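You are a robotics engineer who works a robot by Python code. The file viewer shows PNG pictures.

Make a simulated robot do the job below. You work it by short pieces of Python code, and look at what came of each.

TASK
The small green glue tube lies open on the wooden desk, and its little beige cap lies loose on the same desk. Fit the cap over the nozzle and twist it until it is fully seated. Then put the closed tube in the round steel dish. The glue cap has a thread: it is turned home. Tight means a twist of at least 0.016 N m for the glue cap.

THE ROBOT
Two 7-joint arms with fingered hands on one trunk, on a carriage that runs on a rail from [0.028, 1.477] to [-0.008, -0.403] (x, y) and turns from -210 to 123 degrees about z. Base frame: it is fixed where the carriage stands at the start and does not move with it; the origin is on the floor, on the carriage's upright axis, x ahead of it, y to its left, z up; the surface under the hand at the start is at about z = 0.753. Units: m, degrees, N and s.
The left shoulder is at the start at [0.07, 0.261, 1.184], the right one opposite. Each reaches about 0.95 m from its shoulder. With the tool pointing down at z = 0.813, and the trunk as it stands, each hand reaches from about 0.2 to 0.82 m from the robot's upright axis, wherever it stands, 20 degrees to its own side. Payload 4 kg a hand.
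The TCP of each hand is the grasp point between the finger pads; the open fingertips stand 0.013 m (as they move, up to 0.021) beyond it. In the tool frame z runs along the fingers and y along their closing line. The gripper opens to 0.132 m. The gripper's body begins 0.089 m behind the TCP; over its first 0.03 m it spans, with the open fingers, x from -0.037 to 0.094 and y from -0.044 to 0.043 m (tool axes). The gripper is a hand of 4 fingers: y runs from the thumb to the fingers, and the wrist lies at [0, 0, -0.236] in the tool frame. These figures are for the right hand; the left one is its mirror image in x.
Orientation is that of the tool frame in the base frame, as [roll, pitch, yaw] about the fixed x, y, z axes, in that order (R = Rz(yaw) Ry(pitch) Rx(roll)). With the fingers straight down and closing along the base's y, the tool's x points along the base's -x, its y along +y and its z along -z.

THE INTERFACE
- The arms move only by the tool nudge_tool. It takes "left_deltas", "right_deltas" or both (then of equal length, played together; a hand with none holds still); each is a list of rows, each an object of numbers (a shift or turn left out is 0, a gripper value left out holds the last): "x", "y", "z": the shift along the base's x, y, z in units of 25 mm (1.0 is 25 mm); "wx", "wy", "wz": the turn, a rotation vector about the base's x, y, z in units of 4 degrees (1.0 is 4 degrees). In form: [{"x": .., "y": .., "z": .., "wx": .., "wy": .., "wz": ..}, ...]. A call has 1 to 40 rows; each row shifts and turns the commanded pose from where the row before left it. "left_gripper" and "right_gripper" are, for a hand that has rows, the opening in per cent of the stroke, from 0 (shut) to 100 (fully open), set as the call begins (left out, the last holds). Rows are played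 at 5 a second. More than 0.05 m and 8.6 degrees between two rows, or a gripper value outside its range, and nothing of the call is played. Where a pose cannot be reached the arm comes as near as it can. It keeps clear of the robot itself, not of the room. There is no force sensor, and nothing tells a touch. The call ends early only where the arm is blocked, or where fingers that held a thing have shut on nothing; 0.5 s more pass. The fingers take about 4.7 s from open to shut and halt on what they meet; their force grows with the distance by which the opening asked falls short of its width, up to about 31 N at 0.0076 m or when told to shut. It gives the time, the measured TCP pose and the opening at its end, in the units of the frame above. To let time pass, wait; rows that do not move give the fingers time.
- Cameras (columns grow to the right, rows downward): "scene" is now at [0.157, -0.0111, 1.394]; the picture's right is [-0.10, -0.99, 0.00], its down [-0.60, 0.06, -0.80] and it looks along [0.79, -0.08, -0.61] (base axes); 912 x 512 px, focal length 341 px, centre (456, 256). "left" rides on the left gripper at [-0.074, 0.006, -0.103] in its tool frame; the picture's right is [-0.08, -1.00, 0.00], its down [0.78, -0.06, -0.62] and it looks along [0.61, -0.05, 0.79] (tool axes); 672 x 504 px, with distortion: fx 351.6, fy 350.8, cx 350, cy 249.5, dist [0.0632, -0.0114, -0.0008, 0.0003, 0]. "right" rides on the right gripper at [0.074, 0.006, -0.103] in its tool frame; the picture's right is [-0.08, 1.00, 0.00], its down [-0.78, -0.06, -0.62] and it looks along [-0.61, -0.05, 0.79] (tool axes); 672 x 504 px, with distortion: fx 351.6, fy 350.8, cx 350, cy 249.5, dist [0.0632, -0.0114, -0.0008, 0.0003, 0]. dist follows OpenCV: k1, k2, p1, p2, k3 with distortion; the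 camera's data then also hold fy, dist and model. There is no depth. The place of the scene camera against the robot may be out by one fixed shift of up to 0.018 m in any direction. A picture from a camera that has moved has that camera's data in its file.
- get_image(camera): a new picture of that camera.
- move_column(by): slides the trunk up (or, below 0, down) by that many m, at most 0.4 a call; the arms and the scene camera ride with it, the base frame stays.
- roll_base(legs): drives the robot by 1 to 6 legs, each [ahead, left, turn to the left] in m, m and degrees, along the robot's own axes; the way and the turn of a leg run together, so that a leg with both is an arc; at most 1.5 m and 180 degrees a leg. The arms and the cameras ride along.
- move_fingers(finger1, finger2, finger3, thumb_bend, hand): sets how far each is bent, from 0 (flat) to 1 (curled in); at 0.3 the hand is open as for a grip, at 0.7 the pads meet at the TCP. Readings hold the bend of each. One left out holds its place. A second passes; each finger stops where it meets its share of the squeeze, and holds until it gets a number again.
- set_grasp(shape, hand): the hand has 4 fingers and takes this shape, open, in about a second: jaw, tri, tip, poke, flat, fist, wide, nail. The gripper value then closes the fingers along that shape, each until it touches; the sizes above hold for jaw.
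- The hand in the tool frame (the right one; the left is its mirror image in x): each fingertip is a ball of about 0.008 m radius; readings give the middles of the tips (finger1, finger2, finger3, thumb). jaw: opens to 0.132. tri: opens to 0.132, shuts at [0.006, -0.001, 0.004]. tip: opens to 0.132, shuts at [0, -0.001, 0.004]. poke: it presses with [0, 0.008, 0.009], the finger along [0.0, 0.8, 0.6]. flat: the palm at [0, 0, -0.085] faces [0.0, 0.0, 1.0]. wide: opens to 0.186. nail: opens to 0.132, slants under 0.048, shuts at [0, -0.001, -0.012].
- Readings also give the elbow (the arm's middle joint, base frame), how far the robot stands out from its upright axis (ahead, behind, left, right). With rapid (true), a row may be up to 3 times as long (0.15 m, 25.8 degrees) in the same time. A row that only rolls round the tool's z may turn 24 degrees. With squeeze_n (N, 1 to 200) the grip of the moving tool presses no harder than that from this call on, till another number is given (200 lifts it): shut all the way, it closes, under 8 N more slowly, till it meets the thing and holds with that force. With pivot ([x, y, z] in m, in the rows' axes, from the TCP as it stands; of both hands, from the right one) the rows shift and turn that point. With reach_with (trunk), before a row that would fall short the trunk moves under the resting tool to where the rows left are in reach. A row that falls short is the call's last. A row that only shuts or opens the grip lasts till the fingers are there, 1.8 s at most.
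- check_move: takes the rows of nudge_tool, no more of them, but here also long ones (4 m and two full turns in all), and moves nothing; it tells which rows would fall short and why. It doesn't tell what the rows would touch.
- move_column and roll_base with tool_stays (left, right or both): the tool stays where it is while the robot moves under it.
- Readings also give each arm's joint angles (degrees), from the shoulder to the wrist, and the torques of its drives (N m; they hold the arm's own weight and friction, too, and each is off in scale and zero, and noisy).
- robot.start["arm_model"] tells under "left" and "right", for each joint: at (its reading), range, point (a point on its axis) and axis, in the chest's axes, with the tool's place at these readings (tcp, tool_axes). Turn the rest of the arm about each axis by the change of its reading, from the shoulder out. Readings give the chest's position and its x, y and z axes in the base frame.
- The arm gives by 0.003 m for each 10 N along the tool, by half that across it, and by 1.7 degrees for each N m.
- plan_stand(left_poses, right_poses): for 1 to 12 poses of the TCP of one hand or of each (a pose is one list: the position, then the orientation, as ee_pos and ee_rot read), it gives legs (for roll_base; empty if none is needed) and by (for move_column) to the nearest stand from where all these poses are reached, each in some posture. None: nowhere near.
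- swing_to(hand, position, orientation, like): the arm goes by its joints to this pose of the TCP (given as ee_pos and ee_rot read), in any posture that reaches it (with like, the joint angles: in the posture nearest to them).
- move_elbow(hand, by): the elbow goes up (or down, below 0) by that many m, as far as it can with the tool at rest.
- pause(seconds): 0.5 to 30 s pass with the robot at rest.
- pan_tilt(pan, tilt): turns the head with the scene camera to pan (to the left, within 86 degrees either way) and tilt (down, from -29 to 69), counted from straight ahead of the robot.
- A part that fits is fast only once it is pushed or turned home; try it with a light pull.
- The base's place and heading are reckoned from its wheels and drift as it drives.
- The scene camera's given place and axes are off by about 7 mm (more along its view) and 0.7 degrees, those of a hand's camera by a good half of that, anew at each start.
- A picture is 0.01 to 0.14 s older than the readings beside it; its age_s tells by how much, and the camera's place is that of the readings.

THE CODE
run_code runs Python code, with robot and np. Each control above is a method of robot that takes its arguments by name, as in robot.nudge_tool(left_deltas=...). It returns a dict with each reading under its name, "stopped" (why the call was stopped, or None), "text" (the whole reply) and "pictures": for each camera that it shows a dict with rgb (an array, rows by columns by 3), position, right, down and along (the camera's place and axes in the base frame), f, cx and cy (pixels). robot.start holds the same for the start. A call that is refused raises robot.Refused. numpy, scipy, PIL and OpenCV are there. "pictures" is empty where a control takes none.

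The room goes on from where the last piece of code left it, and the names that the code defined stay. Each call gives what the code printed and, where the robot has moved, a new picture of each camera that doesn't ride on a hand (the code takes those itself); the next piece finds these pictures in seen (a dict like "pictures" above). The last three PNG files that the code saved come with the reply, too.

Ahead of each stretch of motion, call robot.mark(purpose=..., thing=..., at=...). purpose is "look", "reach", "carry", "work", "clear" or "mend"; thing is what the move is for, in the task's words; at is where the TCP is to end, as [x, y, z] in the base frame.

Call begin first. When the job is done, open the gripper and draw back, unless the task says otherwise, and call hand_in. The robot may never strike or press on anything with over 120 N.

Request:
begin()

```text
The code runs in /workdir/runs/start0.
t: 0.0
left_ee_pos: [0.6352, 0.1795, 1.0773]
left_ee_rot: [180.0, 0.0, -180.0]
left_opening: 0.1319
left_shape: jaw
left_bend: [0.3, 0.3, 0.3, 0.3]
left_fingertips: [[-0.0228, 0.0746, 0.0051], [0.0004, 0.0737, 0.0046], [0.0236, 0.0743, 0.005], [0.0, -0.076, 0.0042]]
left_joint angles: [98.3, 28.2, -82.8, 66.9, -87.5, 103.1, -50.5]
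left_joint torques: [24.86, -0.24, 7.77, 0.03, 0.79, 0.11, 0.01]
left_elbow: [0.4093, 0.4118, 1.2385]
right_ee_pos: [0.5196, -0.4231, 1.098]
right_ee_rot: [-180.0, -0.1, 180.0]
right_opening: 0.1318
right_shape: jaw
right_bend: [0.3, 0.3, 0.3, 0.3]
right_fingertips: [[0.0223, 0.0744, 0.0052], [-0.0004, 0.074, 0.0056], [-0.0232, 0.0739, 0.0047], [0.0002, -0.0749, 0.0037]]
right_joint angles: [-22.6, 141.0, 3.5, 92.9, -40.7, 67.4, 94.9]
right_joint torques: [10.04, 10.59, 6.7, -5.99, 0.61, 0.0, -0.03]
right_elbow: [0.2096, -0.4954, 1.4396]
trunk travel left (down, up): [-0.661, 0.279]
robot x, y, heading: [0.0009, 0.0042, 0.2]
stands out: [0.736, 0.218, 1.689, 0.615]
chest position: [-0.0006, -0.0001, 1.185]
chest axes: [[1.0, 0.0, 0.0], [0.0, 1.0, 0.0], [0.0, 0.0, 1.0]]
head pan, tilt: [-5.9, 37.3]
at 0 s; pictures: scene
```

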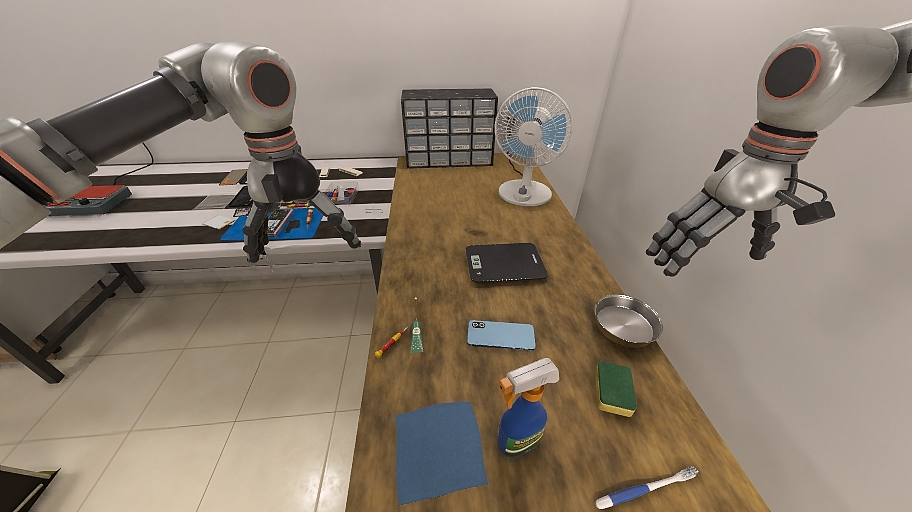

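```python
from PIL import Image
import cv2
print({k:v for k,v in robot.start.items() if k not in('pictures','text')})
P=robot.start['pictures']['scene']
print({k:v for k,v in P.items() if k!='rgb'})
def crop(P,x0,y0,x1,y1,s,name):
    im=Image.fromarray(P['rgb'][y0:y1,x0:x1]).resize(((x1-x0)*s,(y1-y0)*s),Image.BICUBIC); im.save(name)
crop(P,360,280,460,370,10,'a.png')
L=robot.get_image(camera='left')['pictures']['left']; Image.fromarray(L['rgb']).save('l.png')
R=robot.get_image(camera='right')['pictures']['right']; Image.fromarray(R['rgb']).save('r.png')
print({k:v for k,v in L.items() if k!='rgb'})
print({k:v for k,v in R.items() if k!='rgb'})
```

```text
{'stopped': None, 't': 0.0, 'left_ee_pos': [0.6352, 0.1795, 1.0773], 'left_ee_rot': [180.0, 0.0, -180.0], 'left_opening': 0.1319, 'left_shape': 'jaw', 'left_bend': [0.3, 0.3, 0.3, 0.3], 'left_fingertips': [[-0.0228, 0.0746, 0.0051], [0.0004, 0.0737, 0.0046], [0.0236, 0.0743, 0.005], [0.0, -0.076, 0.0042]], 'left_joint angles': [98.3, 28.2, -82.8, 66.9, -87.5, 103.1, -50.5], 'left_joint torques': [24.86, -0.24, 7.77, 0.03, 0.79, 0.11, 0.01], 'left_elbow': [0.4093, 0.4118, 1.2385], 'right_ee_pos': [0.5196, -0.4231, 1.098], 'right_ee_rot': [-180.0, -0.1, 180.0], 'right_opening': 0.1318, 'right_shape': 'jaw', 'right_bend': [0.3, 0.3, 0.3, 0.3], 'right_fingertips': [[0.0223, 0.0744, 0.0052], [-0.0004, 0.074, 0.0056], [-0.0232, 0.0739, 0.0047], [0.0002, -0.0749, 0.0037]], 'right_joint angles': [-22.6, 141.0, 3.5, 92.9, -40.7, 67.4, 94.9], 'right_joint torques': [10.04, 10.59, 6.7, -5.99, 0.61, 0.0, -0.03], 'right_elbow': [0.2096, -0.4954, 1.4396], 'trunk travel left (down, up)': [-0.661, 0.279], 'robot x, y, heading': [0.0009, 0.0042, 0.2], 'stands out': [0.736, 0.218, 1.689, 0.615], 'chest position': [-0.0006, -0.0001, 1.185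], 'chest axes': [[1.0, 0.0, 0.0], [0.0, 1.0, 0.0], [0.0, 0.0, 1.0]], 'head pan, tilt': [-5.9, 37.3], 'arm_model': {'left': {'at': [98.31, 28.17, -82.79, 66.89, -87.52, 103.1, -50.52], 'range': [[-66.0, 170.0], [-23.0, 147.0], [-147.0, 147.0], [2.0, 144.0], [-164.0, 164.0], [-115.0, 115.0], [-172.0, 172.0]], 'point': [[0.07, 0.1879, 0.0], [0.07, 0.261, 0.0], [0.1675, 0.3138, 0.0143], [0.409, 0.4095, 0.0535], [0.5081, 0.3684, 0.0788], [0.6359, 0.1793, 0.1297], [0.6359, 0.1793, 0.0747]], 'axis': [[0.0, -1.0, 0.0], [-0.1446, 0.0, 0.9895], [-0.8723, -0.4721, -0.1275], [0.2021, -0.1106, -0.9731], [-0.7519, 0.6191, -0.2266], [0.6357, 0.772, -0.0002], [0.0003, 0.0, 1.0]], 'slides': [False, False, False, False, False, False, False], 'tcp': [0.6358, 0.1793, -0.1067], 'tool_axes': [[-1.0, -0.0002, 0.0003], [-0.0002, 1.0, 0.0], [-0.0003, 0.0, -1.0]]}, 'right': {'at': [-22.61, 141.04, 3.48, 92.91, -40.72, 67.37, 94.88], 'range': [[-66.0, 170.0], [-23.0, 147.0], [-147.0, 147.0], [2.0, 144.0], [-164.0, 164.0], [-115.0, 115.0], [-172.0, 172.0]], 'point': [[0.07, -0.188, 0.0], [0.07, -0.2611, 0.0], [0.1034, -0.3313, 0.0802], [0.2107, -0.4938, 0.2565], [0.3188, -0.5051, 0.2378], [0.5199, -0.4228, 0.1514], [0.5199, -0.4228, 0.0964]], 'axis': [[0.0, -1.0, 0.0], [-0.9231, 0.0, 0.3845], [0.299, -0.6288, 0.7178], [0.1853, 0.7762, 0.6027], [0.9197, 0.079, -0.3846], [-0.0853, 0.9964, 0.0006], [0.0002, 0.0006, -1.0]], 'slides': [False, False, False, False, False, False, False], 'tcp': [0.52, -0.4227, -0.0849], 'tool_axes': [[-1.0, -0.0002, -0.0002], [-0.0002, 1.0, 0.0006], [0.0002, 0.0006, -1.0]]}}}
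{'position': array([ 0.157 , -0.0111,  1.394 ]), 'right': array([-0.1031, -0.9947,  0.    ]), 'down': array([-0.6029,  0.0625, -0.7954]), 'along': array([ 0.7911, -0.082 , -0.6061]), 'f': 340.8, 'cx': 456.0, 'cy': 256.0, 'age_s': 0.116}
{'position': array([0.7086, 0.1847, 1.1798]), 'right': array([ 7.70e-02, -9.97e-01, -9.00e-04]), 'down': array([-0.7853, -0.0612,  0.616 ]), 'along': array([-0.6142, -0.0467, -0.7878]), 'f': 351.6, 'cx': 350.0, 'cy': 249.5, 'fy': 350.8, 'dist': array([ 0.0632, -0.0114, -0.0008,  0.0003,  0.    ]), 'model': 'radial', 'age_s': 0.107}
{'position': array([ 0.4468, -0.4169,  1.2011]), 'right': array([7.790e-02, 9.969e-01, 6.000e-04]), 'down': array([ 0.7843, -0.0617,  0.6174]), 'along': array([ 0.6155, -0.0477, -0.7867]), 'f': 351.6, 'cx': 350.0, 'cy': 249.5, 'fy': 350.8, 'dist': array([ 0.0632, -0.0114, -0.0008,  0.0003,  0.    ]), 'model': 'radial', 'age_s': 0.102}
at 0 s; pictures: a.png, l.png, r.png
```

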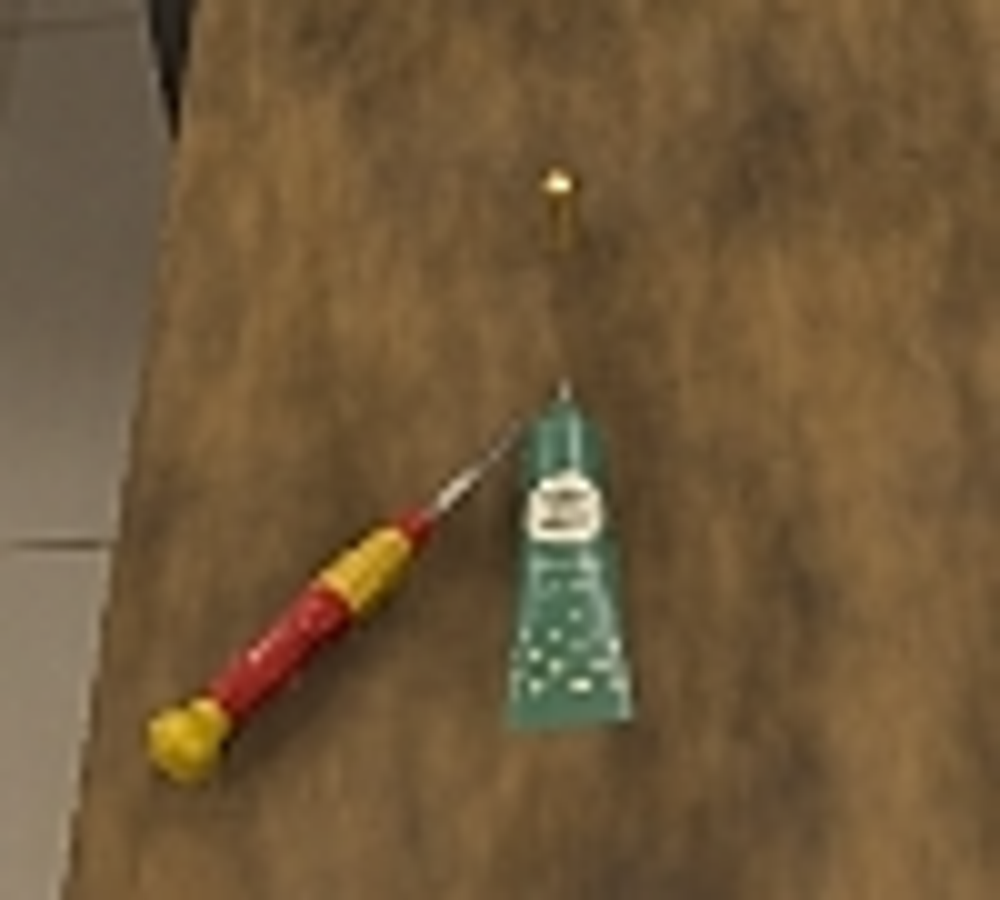

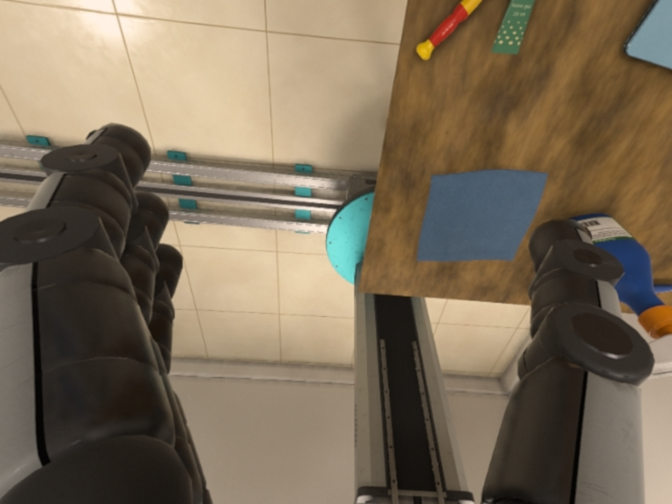

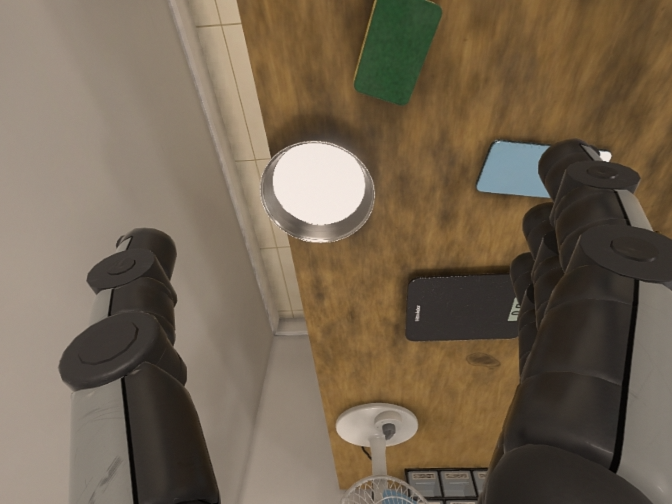

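```python
from scipy.spatial.transform import Rotation as Rot
np.set_printoptions(precision=4,suppress=True)
def ray(P,u,v):
    if 'dist' in P:
        K=np.array([[P['f'],0,P['cx']],[0,P['fy'],P['cy']],[0,0,1]])
        x,y=cv2.undistortPoints(np.array([[[u,v]]],float),K,np.array(P['dist']))[0,0]
    else: x,y=(u-P['cx'])/P['f'],(v-P['cy'])/P['f']
    d=P['along']+x*P['right']+y*P['down']
    return np.array(P['position']),d/np.linalg.norm(d)
def onz(P,u,v,z):
    o,d=ray(P,u,v); return o+d*(z-o[2])/d[2]
def proj(P,p):
    q=np.array(p)-P['position']; c=np.array([q@P['right'],q@P['down'],q@P['along']])
    if 'dist' in P:
        K=np.array([[P['f'],0,P['cx']],[0,P['fy'],P['cy']],[0,0,1]])
        return cv2.projectPoints(c[None],np.zeros(3),np.zeros(3),K,np.array(P['dist']))[0][0,0]
    return np.array([P['cx']+P['f']*c[0]/c[2],P['cy']+P['f']*c[1]/c[2]])
def tri(rs):
    A=sum(np.eye(3)-np.outer(d,d) for o,d in rs); b=sum((np.eye(3)-np.outer(d,d))@o for o,d in rs)
    p=np.linalg.solve(A,b); return p,[np.linalg.norm(np.cross(p-o,d)) for o,d in rs]
S0=P;L0=L;R0=R
for n,(u,v) in dict(captop=(415.3,297.7),capbot=(415.7,304.5),nozzle=(416,317.5),shoulder=(416,321),tailL=(410.3,352.5),tailR=(423,351.5),sdend=(378,354),sdtip=(412,322),dish=(628,322)).items():
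    print(n,onz(P,u,v,0.753))
print(tri([ray(P,410.3,352.5),ray(L,492,52)]),tri([ray(P,423,351.5),ray(L,518,53.5)]))
print(tri([ray(P,378,354),ray(L,424,50)]))
print(tri([ray(P,628,319),ray(R,318,191)]))
print(onz(L,492,52,.755),onz(L,518,53.5,.755))
crop(L,400,0,560,100,6,'a.png')
crop(P,400,288,432,328,25,'b.png')
```

```text
captop [0.8219 0.0294 0.753 ]
capbot [0.7964 0.0286 0.753 ]
nozzle [0.7508 0.0283 0.753 ]
shoulder [0.7391 0.0284 0.753 ]
tailL [0.646  0.0422 0.753 ]
tailR [0.6458 0.0135 0.753 ]
sdend [0.6494 0.1145 0.753 ]
sdtip [0.7369 0.0383 0.753 ]
dish [ 0.6818 -0.4934  0.753 ]
(array([0.6482, 0.0372, 0.7547]), [np.float64(0.005686985457430081), np.float64(0.005686985457430097)]) (array([0.6485, 0.0092, 0.7539]), [np.float64(0.005157398429694876), np.float64(0.005157398429694969)])
(array([0.6467, 0.1086, 0.7598]), [np.float64(0.0051728848379355265), np.float64(0.0051728848379355265)])
(array([ 0.6716, -0.4783,  0.7792]), [np.float64(0.0019044419912196784), np.float64(0.0019044419912195175)])
[0.6505 0.0319 0.755 ] [0.6507 0.0046 0.755 ]
at 0 s; pictures: a.png, b.png
```

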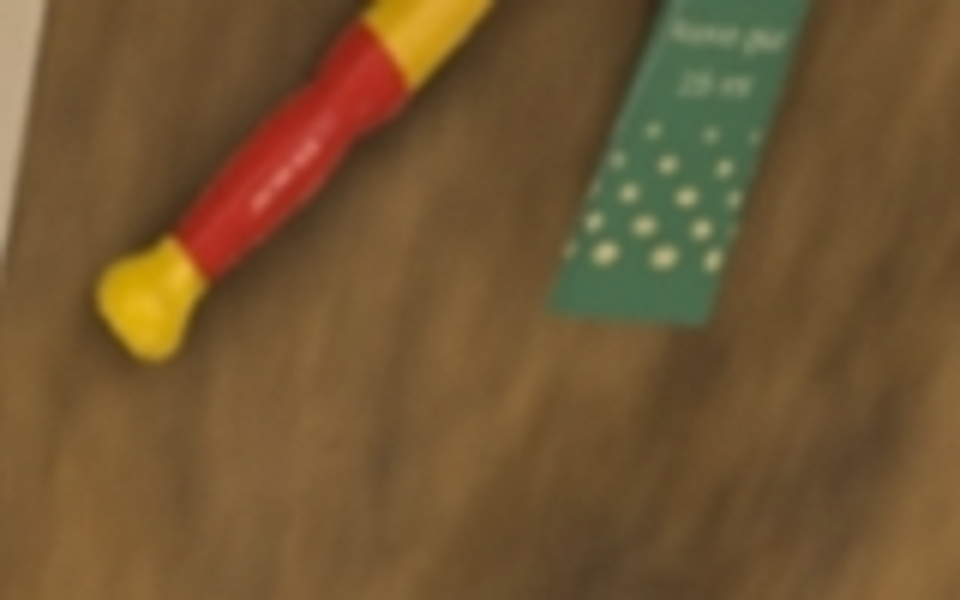

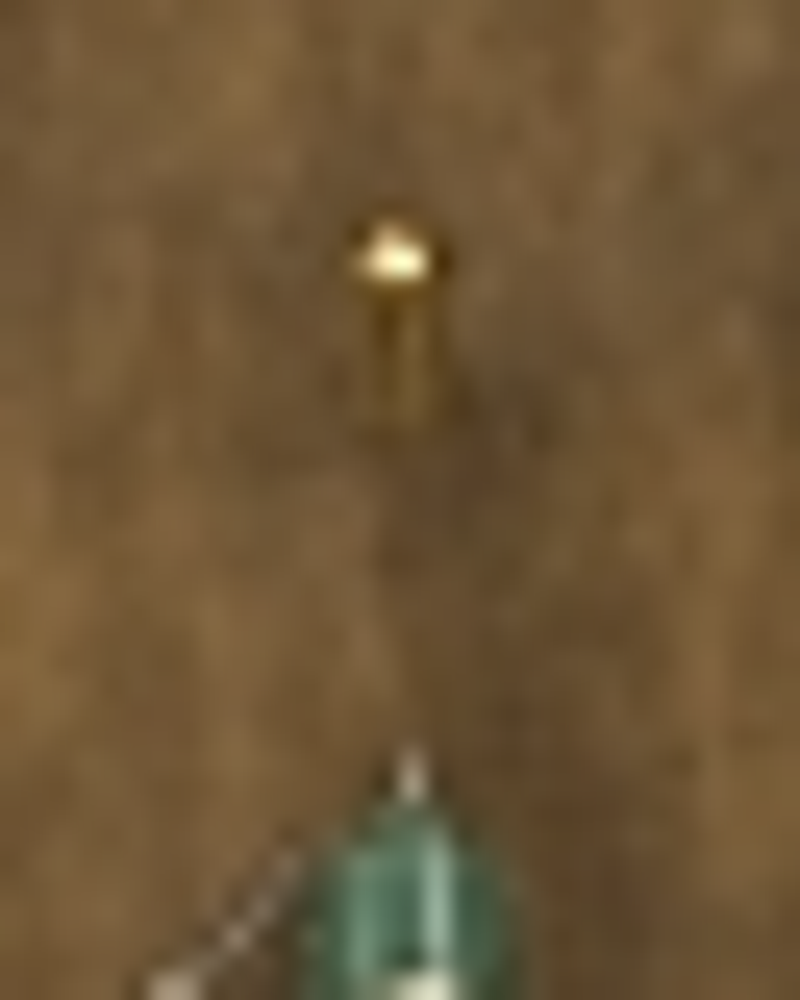

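```python
crop(P,340,150,680,340,4,'a.png')
crop(P,340,320,780,512,3,'b.png')
crop(R,540,110,660,210,8,'c.png')
print(onz(R,605,156,.76), proj(P,onz(R,605,156,.76)))
```

```text
[ 0.6652 -0.1051  0.76  ] [473.6526 338.4104]
at 0 s; pictures: a.png, b.png, c.png
```

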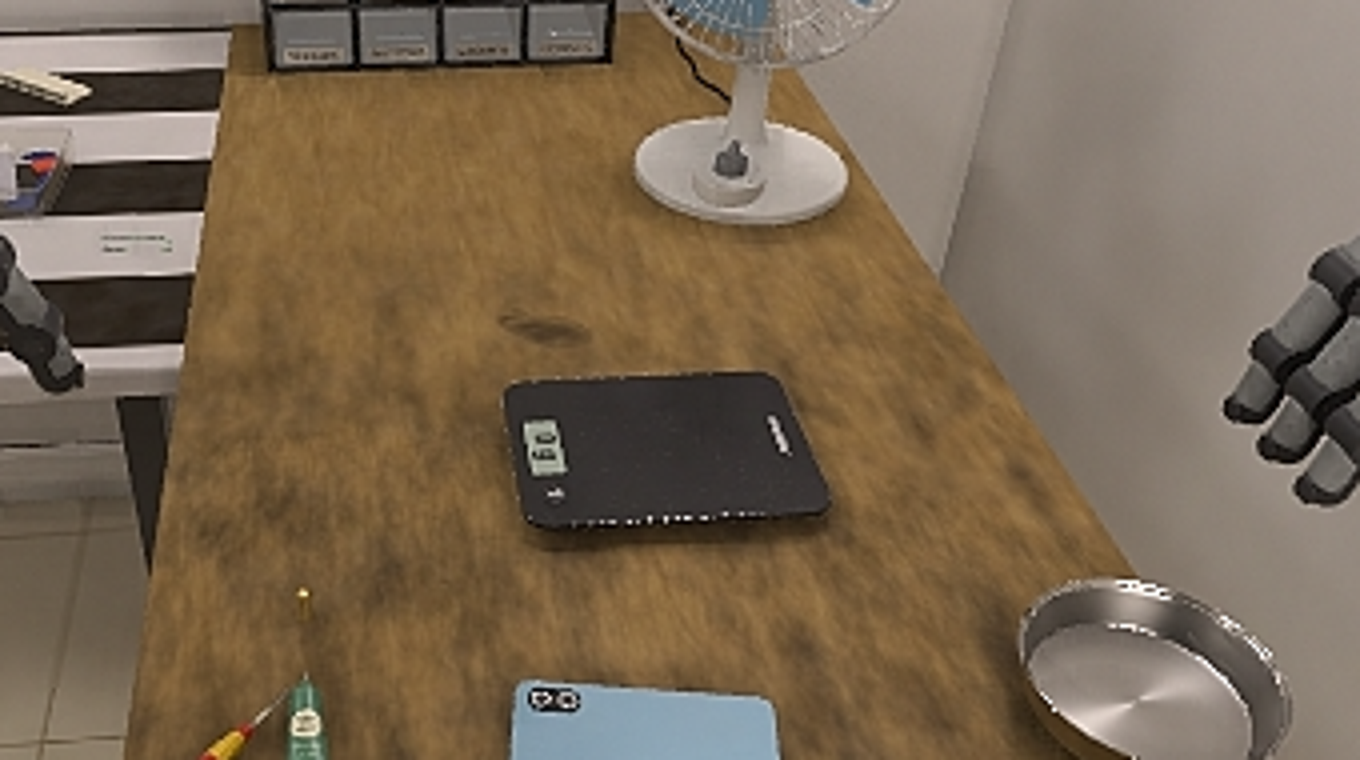

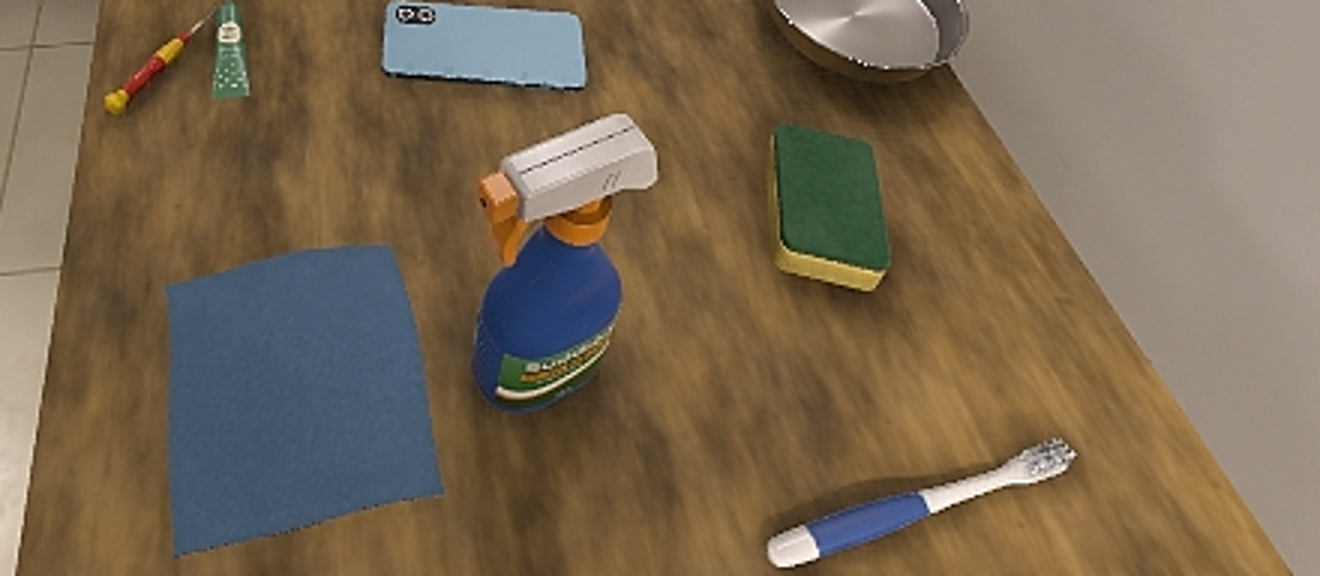

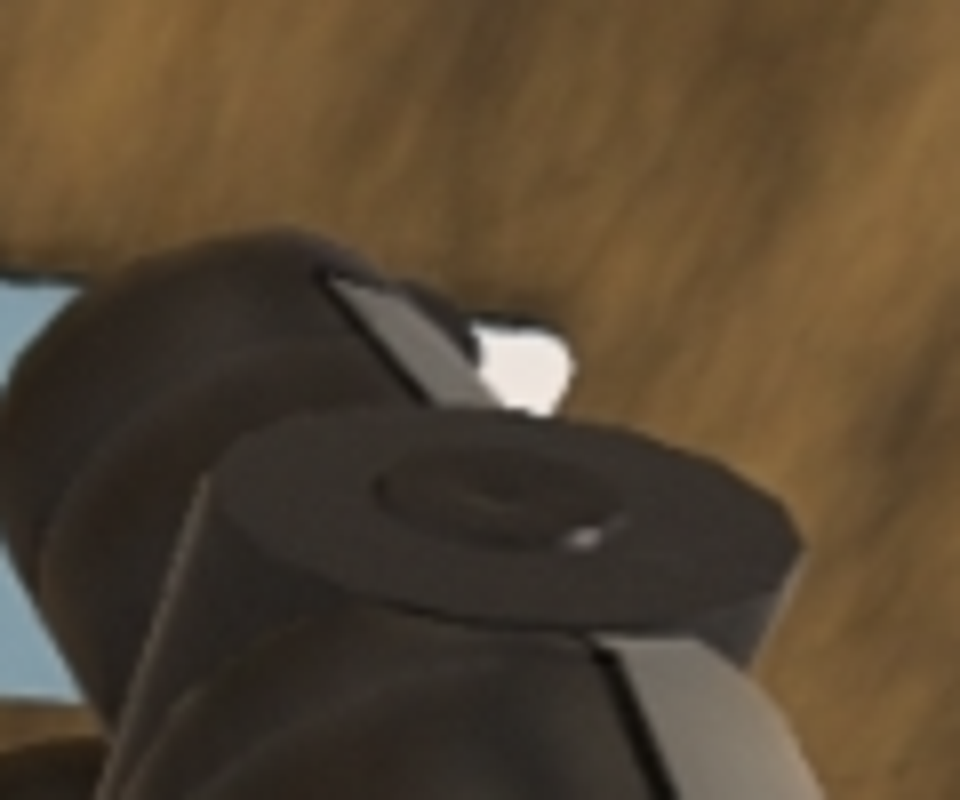

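```python
crop(R,150,0,350,400,3,'a.png')
for uv in [(216,20),(240,160),(275,310)]: print('wall foot',onz(R,*uv,0.0))
for uv in [(240,10),(262,130),(310,350)]: print('desk edge',onz(R,*uv,0.753))
for uv in [(348,505),(380,280),(770,508),(600,255)]: print('desk edge S',onz(P,*uv,0.753))
print('bottle base',onz(P,520,440,0.753))
for z in (0.93,0.96,0.99,1.02): print(z,onz(P,535,370,z))
print(tri([ray(P,533,394),ray(L,660,320)]))
AM=robot.start['arm_model']
def fk(hand,q,allp=False):
    m=AM[hand]; T=np.eye(4); pts=[]; axs=[]
    for i in range(7):
        p=np.array(m['point'][i]); a=np.array(m['axis'][i]); a=a/np.linalg.norm(a)
        pts.append(T[:3,:3]@p+T[:3,3]); axs.append(T[:3,:3]@a)
        Rm=Rot.from_rotvec(a*np.radians(q[i]-m['at'][i])).as_matrix(); A=np.eye(4); A[:3,:3]=Rm; A[:3,3]=p-Rm@p; T=T@A
    pos=T[:3,:3]@np.array(m['tcp'])+T[:3,3]; Rm=T[:3,:3]@np.array(m['tool_axes']).T
    return (pos,Rm,pts,axs) if allp else (pos,Rm)
for q4 in (2,10,20,30,40,50):
    q=list(AM['left']['at']); q[3]=q4; _,_,pts,_=fk('left',q,True); print(q4,np.linalg.norm(pts[5]-pts[1]))
print(robot.plan_stand(left_poses=[[0.80,0.022,0.772,180,0,180],[0.80,0.022,0.85,180,0,180]])['text'])
print(robot.plan_stand(right_poses=[[0.70,0.022,0.768,180,0,0],[0.70,0.022,0.87,180,0,0],[0.672,-0.478,0.78,180,0,0]])['text'])
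print(robot.plan_stand(left_poses=[[0.80,0.022,0.772,180,0,180]],right_poses=[[0.70,0.022,0.768,180,0,0]])['text'])
```

```text
wall foot [ 0.5381 -0.8013 -0.    ]
wall foot [ 0.9479 -0.8513  0.    ]
wall foot [ 1.7413 -0.8934  0.    ]
desk edge [ 0.4741 -0.5329  0.753 ]
desk edge [ 0.5964 -0.5402  0.753 ]
desk edge [ 1.0559 -0.5476  0.753 ]
desk edge S [0.3639 0.1395 0.753 ]
desk edge S [0.904  0.1285 0.753 ]
desk edge S [ 0.2913 -0.5222  0.753 ]
desk edge S [ 0.9525 -0.5446  0.753 ]
bottle base [ 0.4332 -0.1566  0.753 ]
0.93 [ 0.4579 -0.1663  0.93  ]
0.96 [ 0.4384 -0.1562  0.96  ]
0.99 [ 0.419  -0.1462  0.99  ]
1.02 [ 0.3995 -0.1362  1.02  ]
(array([ 0.4321, -0.1622,  0.9155]), [np.float64(0.006800738282369232), np.float64(0.006800738282369163)])
2 0.7057914785420236
10 0.7028090538499329
20 0.6942866710372966
30 0.6805003527869711
40 0.6615562688214514
50 0.6376004846208886
legs: [[0.0, 0.0, -60.0]]
by: 0.0
legs: [[0.0, 0.0, 30.0]]
by: -0.1
legs: None
by: None
at 0 s; pictures: scene, a.png
```

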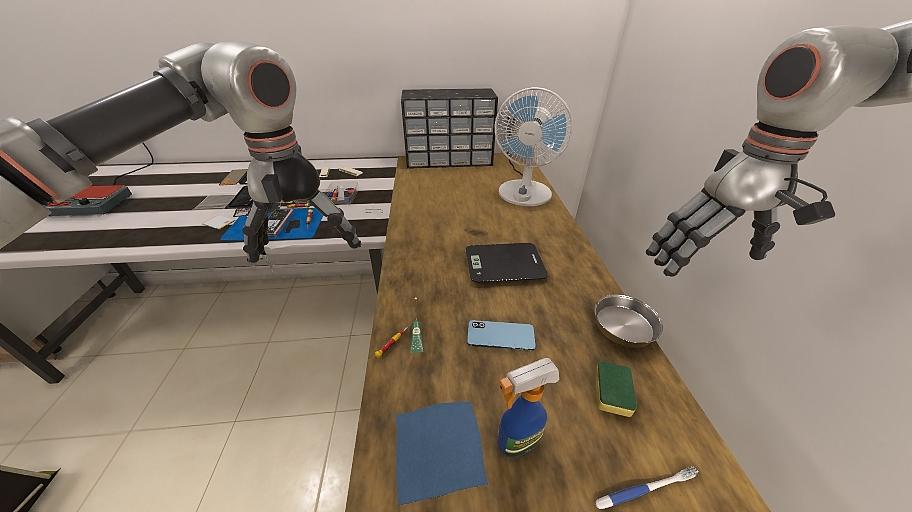

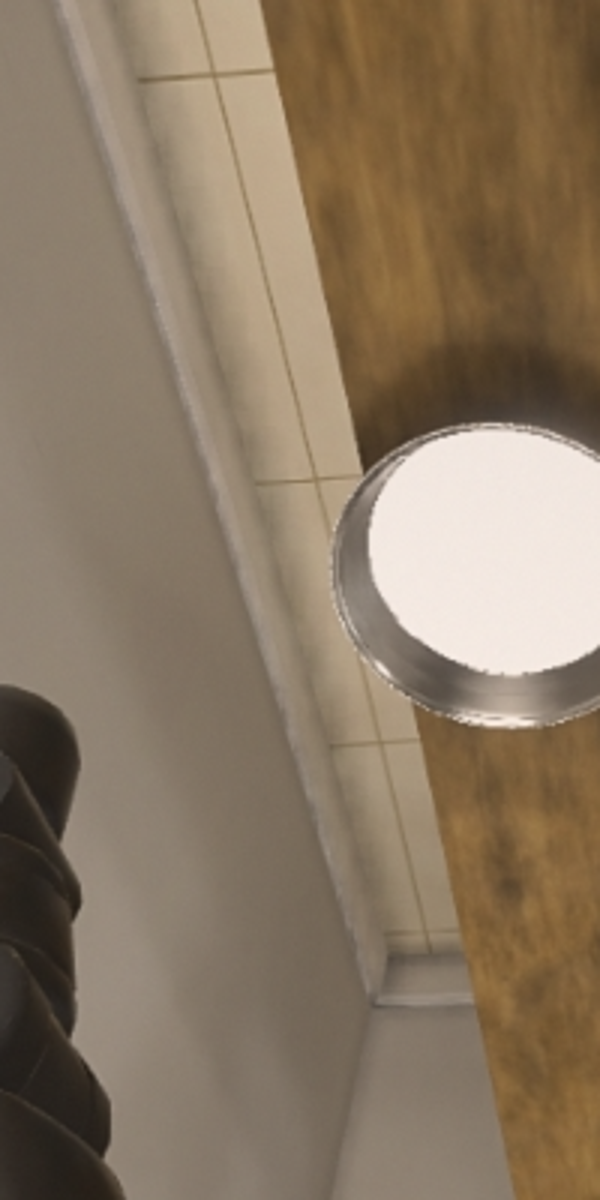

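```python
ST=dict(robot.start)
def upd(r):
    global ST
    ST.update({k:v for k,v in r.items() if k not in('pictures',)})
    if r.get('stopped'): print('STOPPED',r['stopped'])
    return r
def pose(h,r=None):
    r=r or ST
    return np.array(r[h+'_ee_pos']),Rot.from_euler('xyz',r[h+'_ee_rot'],degrees=True).as_matrix()
def show(h):
    print(h,ST[h+'_ee_pos'],ST[h+'_ee_rot'],'open',ST[h+'_opening'],'q',ST[h+'_joint angles'],'elbow',ST[h+'_elbow'])
SH=[]
def snap(cam,name=None):
    r=robot.get_image(camera=cam); Pp=dict(r['pictures'][cam]); upd(r)
    Pp['cam']=cam; Pp['st']={k:v for k,v in ST.items() if k not in('arm_model','text','pictures')}
    SH.append(Pp)
    if name: Image.fromarray(Pp['rgb']).save(name)
    return Pp
for Pp,c in((L0,'left'),(R0,'right'),(S0,'scene')):
    Pp['cam']=c; Pp['st']={k:v for k,v in ST.items() if k not in('arm_model','text','pictures')}
print(onz(L0,362,290,.753),onz(L0,520,302,.753))
robot.mark(purpose='reach',thing='glue cap',at=[0.80,0.022,0.772])
r=upd(robot.roll_base(legs=[[0,0,-32]],tool_stays='both'))
print(r['text'])
```

```text
[0.2905 0.1324 0.753 ] [ 0.2841 -0.1401  0.753 ]
t: 2.8
left_ee_pos: [0.6327, 0.189, 1.076]
left_ee_rot: [-180.0, 0.3, -179.2]
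left_opening: 0.1319
left_shape: jaw
left_bend: [0.3, 0.3, 0.3, 0.3]
left_fingertips: [[-0.0228, 0.0746, 0.0051], [0.0004, 0.0737, 0.0046], [0.0236, 0.0743, 0.005], [0.0, -0.076, 0.0042]]
left_joint angles: [98.1, 54.2, -81.4, 85.4, -86.3, 105.4, -41.9]
left_joint torques: [20.42, -2.02, 8.38, -0.36, 0.77, 0.13, 0.08]
left_elbow: [0.4402, 0.4438, 1.223]
right_ee_pos: [0.5264, -0.4161, 1.1004]
right_ee_rot: [180.0, -0.1, -179.3]
right_opening: 0.1318
right_shape: jaw
right_bend: [0.3, 0.3, 0.3, 0.3]
right_fingertips: [[0.0223, 0.0744, 0.0052], [-0.0004, 0.074, 0.0056], [-0.0232, 0.0739, 0.0047], [0.0002, -0.0749, 0.0037]]
right_joint angles: [-52.1, 146.8, 46.7, 74.5, -54.5, 81.6, 100.6]
right_joint torques: [14.49, 4.6, 8.41, -4.81, 0.73, -0.05, -0.13]
right_elbow: [0.2095, -0.5182, 1.3684]
trunk travel left (down, up): [-0.662, 0.278]
robot x, y, heading: [0.002, -0.0004, -15.1]
stands out: [0.692, 0.527, 1.666, 0.624]
chest position: [-0.0007, 0.0009, 1.1842]
chest axes: [[0.9654, -0.2606, 0.0], [0.2606, 0.9654, -0.0002], [0.0, 0.0002, 1.0]]
head pan, tilt: [-5.9, 37.3]
cut short: leg 1
at 3 s; pictures: scene
```

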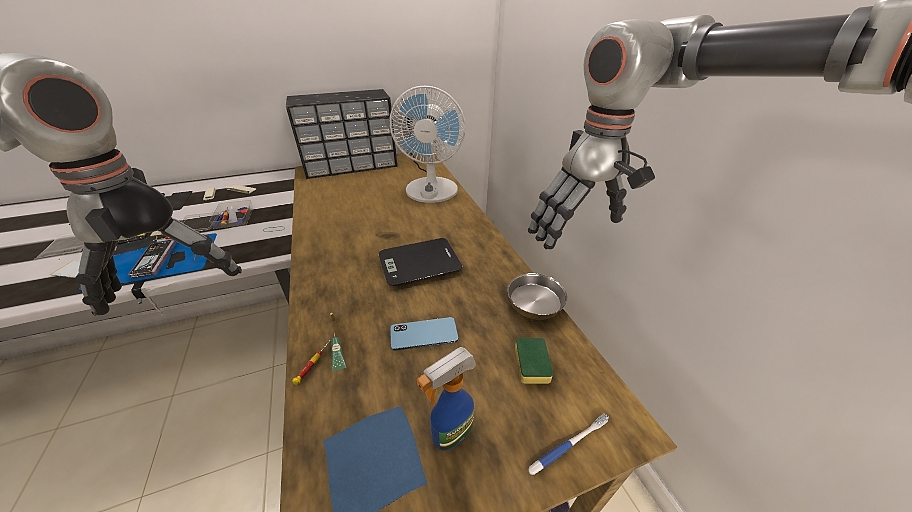

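```python
S1=dict(seen['scene'])
r=upd(robot.roll_base(legs=[[0,0,-16]],tool_stays='left'))
print(r['text'])
```

```text
t: 5.6
left_ee_pos: [0.6326, 0.1835, 1.0775]
left_ee_rot: [-179.6, 0.2, -179.9]
left_opening: 0.1319
left_shape: jaw
left_bend: [0.3, 0.3, 0.3, 0.3]
left_fingertips: [[-0.0228, 0.0746, 0.0051], [0.0004, 0.0737, 0.0046], [0.0236, 0.0743, 0.005], [0.0, -0.076, 0.0042]]
left_joint angles: [97.5, 80.5, -77.8, 98.8, -85.5, 108.8, -39.0]
left_joint torques: [12.33, -1.71, 8.91, -0.19, 0.83, 0.15, 0.01]
left_elbow: [0.4629, 0.4498, 1.203]
right_ee_pos: [0.3868, -0.548, 1.0987]
right_ee_rot: [179.9, 0.0, 164.3]
right_opening: 0.1318
right_shape: jaw
right_bend: [0.3, 0.3, 0.3, 0.3]
right_fingertips: [[0.0223, 0.0744, 0.0052], [-0.0004, 0.074, 0.0056], [-0.0232, 0.0739, 0.0047], [0.0002, -0.0749, 0.0037]]
right_joint angles: [-52.1, 146.8, 46.7, 74.6, -54.5, 81.5, 100.6]
right_joint torques: [14.69, 4.64, 8.74, -4.95, 0.69, 0.15, -0.08]
right_elbow: [0.0585, -0.5569, 1.3688]
trunk travel left (down, up): [-0.662, 0.278]
robot x, y, heading: [0.0046, 0.0002, -31.5]
stands out: [0.691, 0.96, 1.516, 0.59]
chest position: [-0.0009, 0.0004, 1.1842]
chest axes: [[0.8523, -0.5231, 0.0], [0.5231, 0.8523, 0.0003], [-0.0002, -0.0003, 1.0]]
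head pan, tilt: [-5.9, 37.3]
at 6 s; pictures: scene
```

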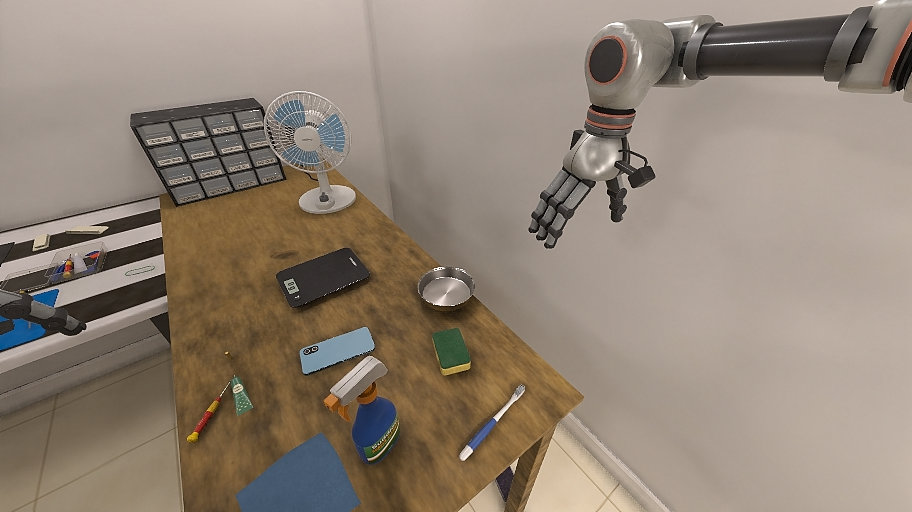

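```python
S2=dict(seen['scene'])
from scipy.spatial.transform import Slerp
def Rz(a): return Rot.from_euler('z',a,degrees=True).as_matrix()
RD=np.diag([-1.,1,-1])
def rows_from(poses):
    rows=[]
    for (p0,A),(p1,B) in zip(poses[:-1],poses[1:]):
        d=(p1-p0)/0.025; w=np.degrees(Rot.from_matrix(B@A.T).as_rotvec())/4
        rows.append(dict(zip(['x','y','z','wx','wy','wz'],[float(v) for v in list(d)+list(w)])))
    return rows
def ease(n):
    t=np.linspace(0,1,n+1); return 0.5*t+0.5*(3*t**2-2*t**3)
def path(h,p1,R1=None,n=None,via=None,rv=None,v=0.03,w=7.0,start=None):
    p0,A=start or pose(h); p1=np.array(p1,float)
    if rv is None: rv=np.zeros(3) if R1 is None else Rot.from_matrix(R1@A.T).as_rotvec()
    C=[p0]+([np.array(x,float) for x in via] if via else [])+[p1]
    def bez(s):
        Q=list(C)
        while len(Q)>1: Q=[a*(1-s)+b*s for a,b in zip(Q[:-1],Q[1:])]
        return Q[0]
    ss=np.linspace(0,1,201); pts=np.array([bez(s) for s in ss]); cl=np.r_[0,np.cumsum(np.linalg.norm(np.diff(pts,axis=0),axis=1))]
    if n is None: n=int(max(2,np.ceil(1.25*cl[-1]/v),np.ceil(1.25*np.degrees(np.linalg.norm(rv))/w)))
    return [(bez(np.interp(s*cl[-1],cl,ss)) if cl[-1]>1e-9 else p0,Rot.from_rotvec(rv*s).as_matrix()@A) for s in ease(n)]
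def go(h,ps,**kw):
    r=upd(robot.nudge_tool(**{h+'_deltas':rows_from(ps)},**kw)); show(h)
    t=r['text'].split('\n'); i=[k for k,l in enumerate(t) if l.startswith('head pan')]
    if i and t[i[0]+1:]: print(t[i[0]+1:])
    return r
def chk(h,ps): print(robot.check_move(**{h+'_deltas':rows_from(ps)})['text'])
ps=path('left',[0.79,0.035,0.89],Rz(15)@RD,via=[[0.76,0.06,1.02]])
ps2=path('left',[0.797,0.022,0.772],Rz(90)@RD,start=ps[-1])
chk('left',ps+ps2[1:])
robot.mark(purpose='reach',thing='glue cap',at=[0.797,0.022,0.772])
r=upd(robot.set_grasp(shape='tip',hand='left')); print(ST['left_fingertips'],ST['left_bend'])
go('left',ps)
L1=snap('left','l.png')
```

```text
every row is in reach
left fingertips at the last pose, as now bent (base frame): [[0.724, 0.045, 0.767], [0.724, 0.022, 0.767], [0.725, -0.001, 0.767], [0.874, 0.022, 0.768]]
[[-0.0228, 0.0997, -0.0109], [0.0004, 0.0737, 0.0046], [0.0232, 0.1002, -0.0101], [-0.0004, -0.0758, 0.003]] [0.04, 0.3, 0.04, 0.25]
left [0.7921, 0.036, 0.8874] [179.7, 0.0, -164.9] open 0.132 q [81.4, 48.9, -84.2, 56.9, -94.5, 86.6, -35.5] elbow [0.5591, 0.2691, 1.1469]
at 10 s; pictures: scene, l.png
```

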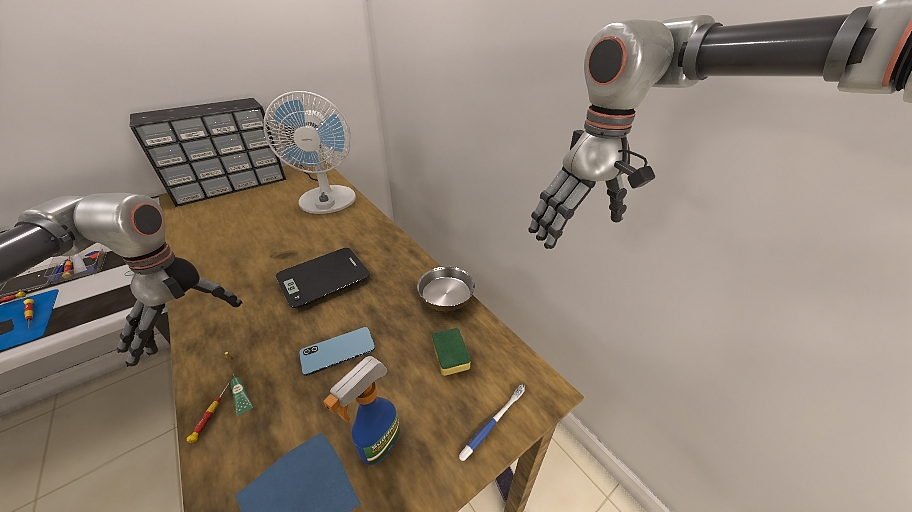

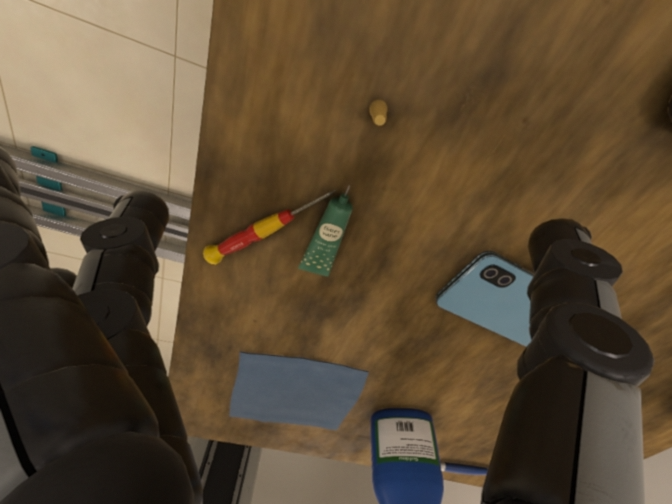

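```python
from PIL import ImageDraw
def zoom(P,x0,y0,x1,y1,s,name,pts=(),gain=1.0,step=10):
    a=np.clip(P['rgb'][y0:y1,x0:x1].astype(float)*gain,0,255).astype(np.uint8)
    im=Image.fromarray(a).resize(((x1-x0)*s,(y1-y0)*s),Image.BICUBIC); d=ImageDraw.Draw(im)
    for x in range((x0//step+1)*step,x1,step): X=(x-x0+.5)*s; d.line([X,0,X,8],fill='white'); d.text((X-8,10),str(x),fill='white')
    for y in range((y0//step+1)*step,y1,step): Y=(y-y0+.5)*s; d.line([0,Y,8,Y],fill='white'); d.text((10,Y-5),str(y),fill='white')
    for p in pts:
        X=(p[0]-x0+.5)*s;Y=(p[1]-y0+.5)*s; d.ellipse([X-1.5,Y-1.5,X+1.5,Y+1.5],fill=p[2] if len(p)>2 else 'cyan')
    if name: im.save(name)
    return im
def snapavg(cam,n=4,name=None):
    Ps=[snap(cam) for _ in range(n)]; del SH[-n:]
    Pp=Ps[-1]; Pp['rgb']=np.mean([p['rgb'] for p in Ps],axis=0).round().astype(np.uint8); SH.append(Pp)
    if name: Image.fromarray(Pp['rgb']).save(name)
    return Pp
L1=snapavg('left')
zoom(L1,355,88,403,136,18,'a.png',gain=1.4,step=5)
zoom(L1,280,175,385,285,9,'b.png',gain=1.4)
zoom(S2,205,340,265,420,12,'c.png')
```

```text
at 10 s; pictures: a.png, b.png, c.png
```

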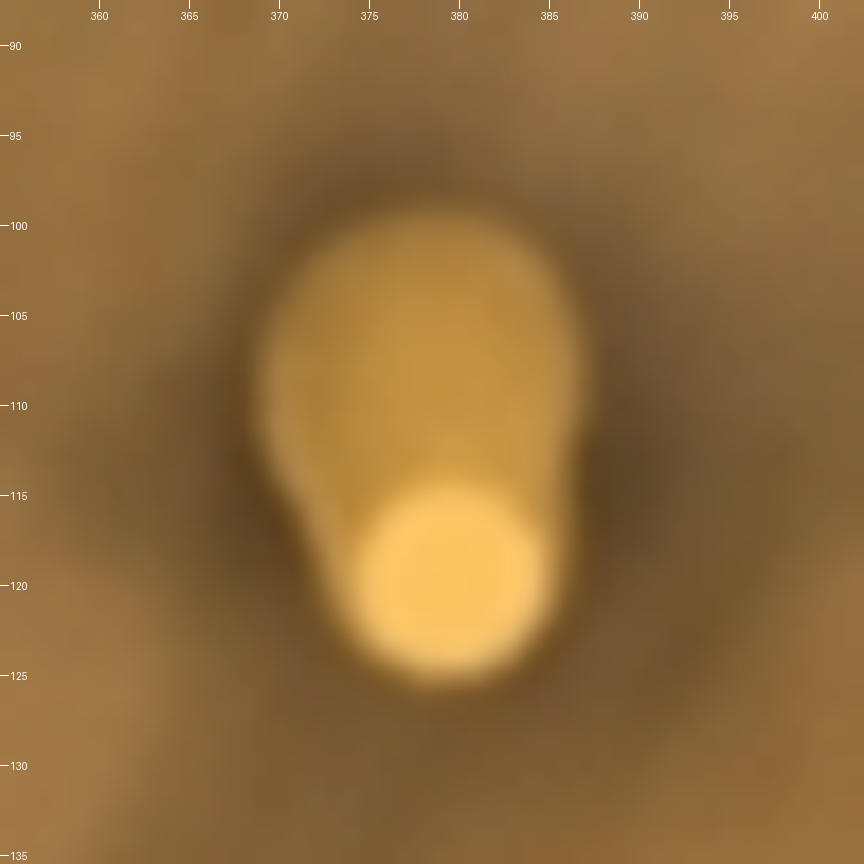

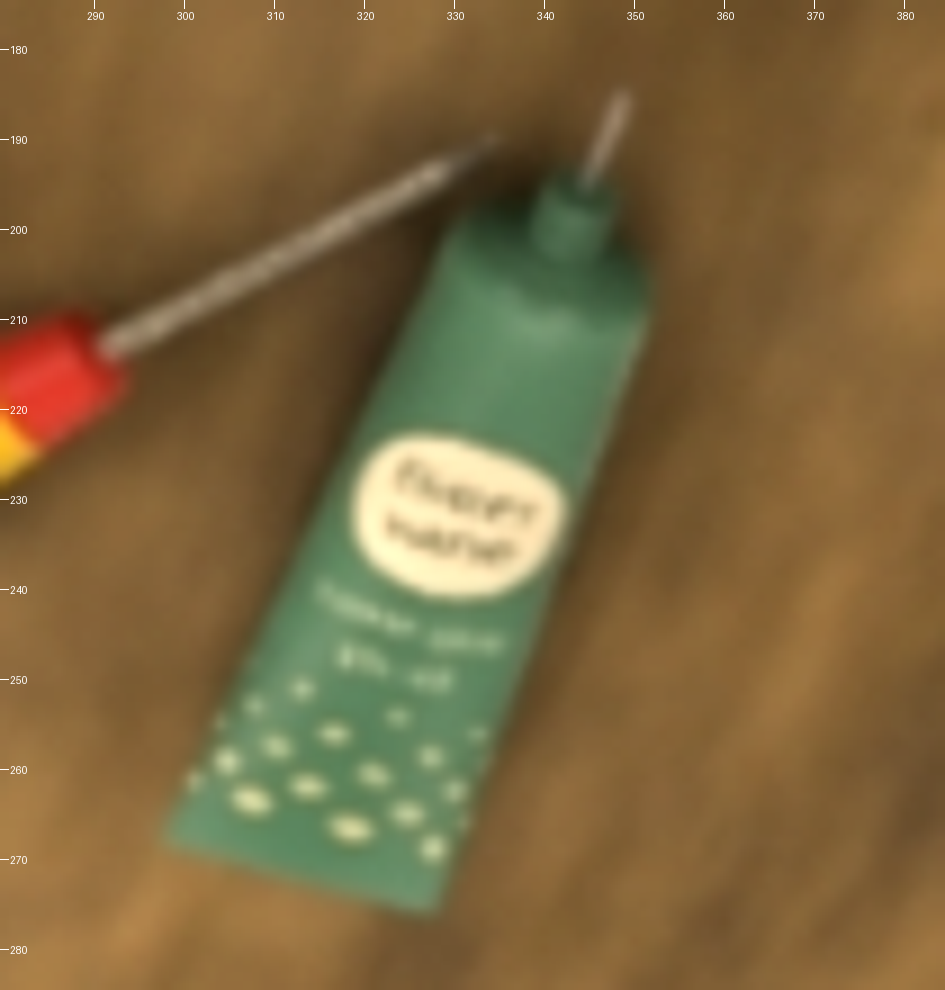

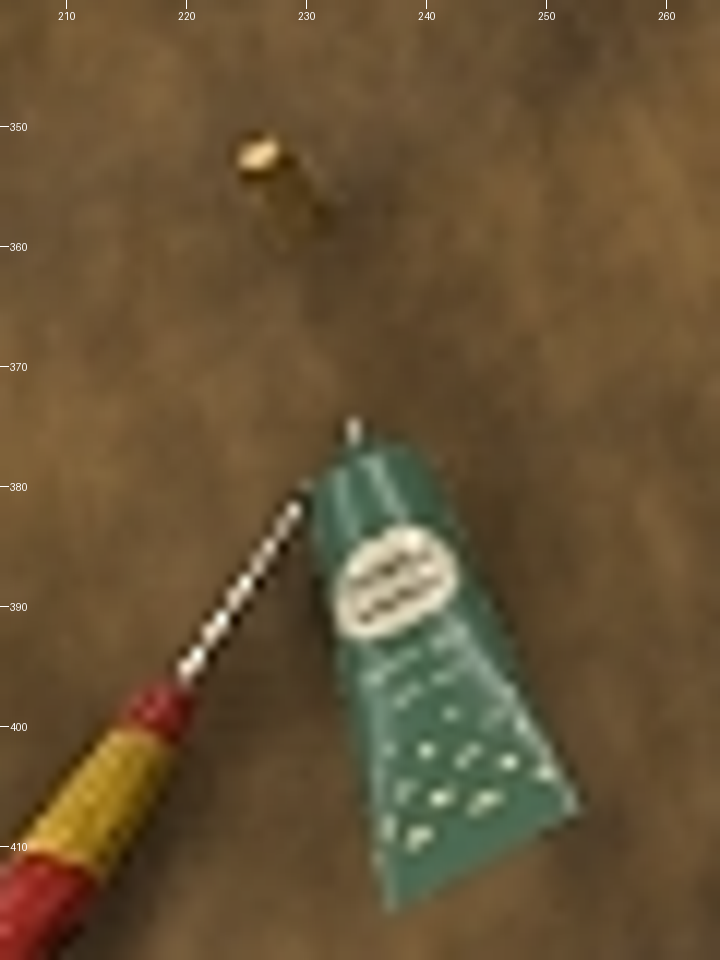

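```python
print('captop',tri([ray(L1,379.4,119.7),ray(S2,226,352.3)]))
for z in (.753,.758): print('capbot',onz(L1,378,108,z),np.linalg.norm(onz(L1,369,109,z)-onz(L1,387,108,z)))
for z in (.77,.775,.78): print('captop',onz(L1,379.4,119.7,z),np.linalg.norm(onz(L1,374,119.7,z)-onz(L1,385,119.7,z)))
print('needle tip',onz(L1,349,184.7,.764),tri([ray(L1,349,184.7),ray(S2,233.8,374.2)]))
print('neck top',onz(L1,344.7,195,.763),'neck w',np.linalg.norm(onz(L1,339,198,.763)-onz(L1,347.5,200,.763)))
print('shoulder',onz(L1,330,199.5,.762),onz(L1,352.3,206,.762))
print('tail',onz(L1,297.5,268,.755),onz(L1,328,276,.755),tri([ray(L1,297.5,268),ray(L0,491,51)]),tri([ray(L1,328,276),ray(L0,517.5,54)]))
print('sd',onz(L1,334.5,190,.755),onz(L1,291,213,.757))
print(ST['left_fingertips'])
```

```text
captop (array([0.8025, 0.0234, 0.7762]), [np.float64(0.0010598466537173354), np.float64(0.001059846653717364)])
capbot [0.8027 0.0218 0.753 ] 0.011526221883028782
capbot [0.804  0.0227 0.758 ] 0.011281711448513983
captop [0.801  0.0212 0.77  ] 0.006677598476334019
captop [0.8024 0.0221 0.775 ] 0.006524932758996701
captop [0.8038 0.023  0.78  ] 0.006372267041659403
needle tip [0.7507 0.0231 0.764 ] (array([0.7482, 0.0235, 0.7595]), [np.float64(0.0011266490090951378), np.float64(0.0011266490090951638)])
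neck top [0.7413 0.0232 0.763 ] neck w 0.006413972329408118
shoulder [0.7336 0.032  0.762 ] [0.7339 0.0147 0.762 ]
tail [0.6541 0.0373 0.755 ] [0.6541 0.0092 0.755 ] (array([0.652 , 0.0351, 0.7541]), [np.float64(0.002218441974802641), np.float64(0.002218441974802619)]) (array([0.6506, 0.0064, 0.7526]), [np.float64(0.0023384785715332515), np.float64(0.002338478571533195)])
sd [0.7385 0.0304 0.755 ] [0.7092 0.0561 0.757 ]
[[-0.0232, 0.1024, -0.0119], [0.0004, 0.0737, 0.0046], [0.0226, 0.1023, -0.0118], [-0.0001, -0.0759, 0.0031]]
at 10 s; pictures: none, as the robot has not moved
```

```python
ps=path('left',[0.8025,0.022,0.805],Rz(130)@RD,via=[[0.8025,0.022,0.85]])
go('left',ps,left_gripper=20)
L2=snapavg('left',name='l.png'); print(ST['left_fingertips'],ST['left_bend'],ST['left_opening'])
```

```text
left [0.8017, 0.0211, 0.808] [-179.9, -0.1, -49.8] open 0.0262 q [73.6, 43.5, -81.7, 48.2, -97.0, 79.7, 76.2] elbow [0.557, 0.2411, 1.1058]
[[-0.0236, 0.1007, -0.0106], [0.0007, 0.021, 0.0048], [0.0232, 0.1012, -0.0111], [0.0001, -0.0229, 0.0034]] [0.02, 0.62, 0.02, 0.62] 0.0262
at 14 s; pictures: scene, l.png
```

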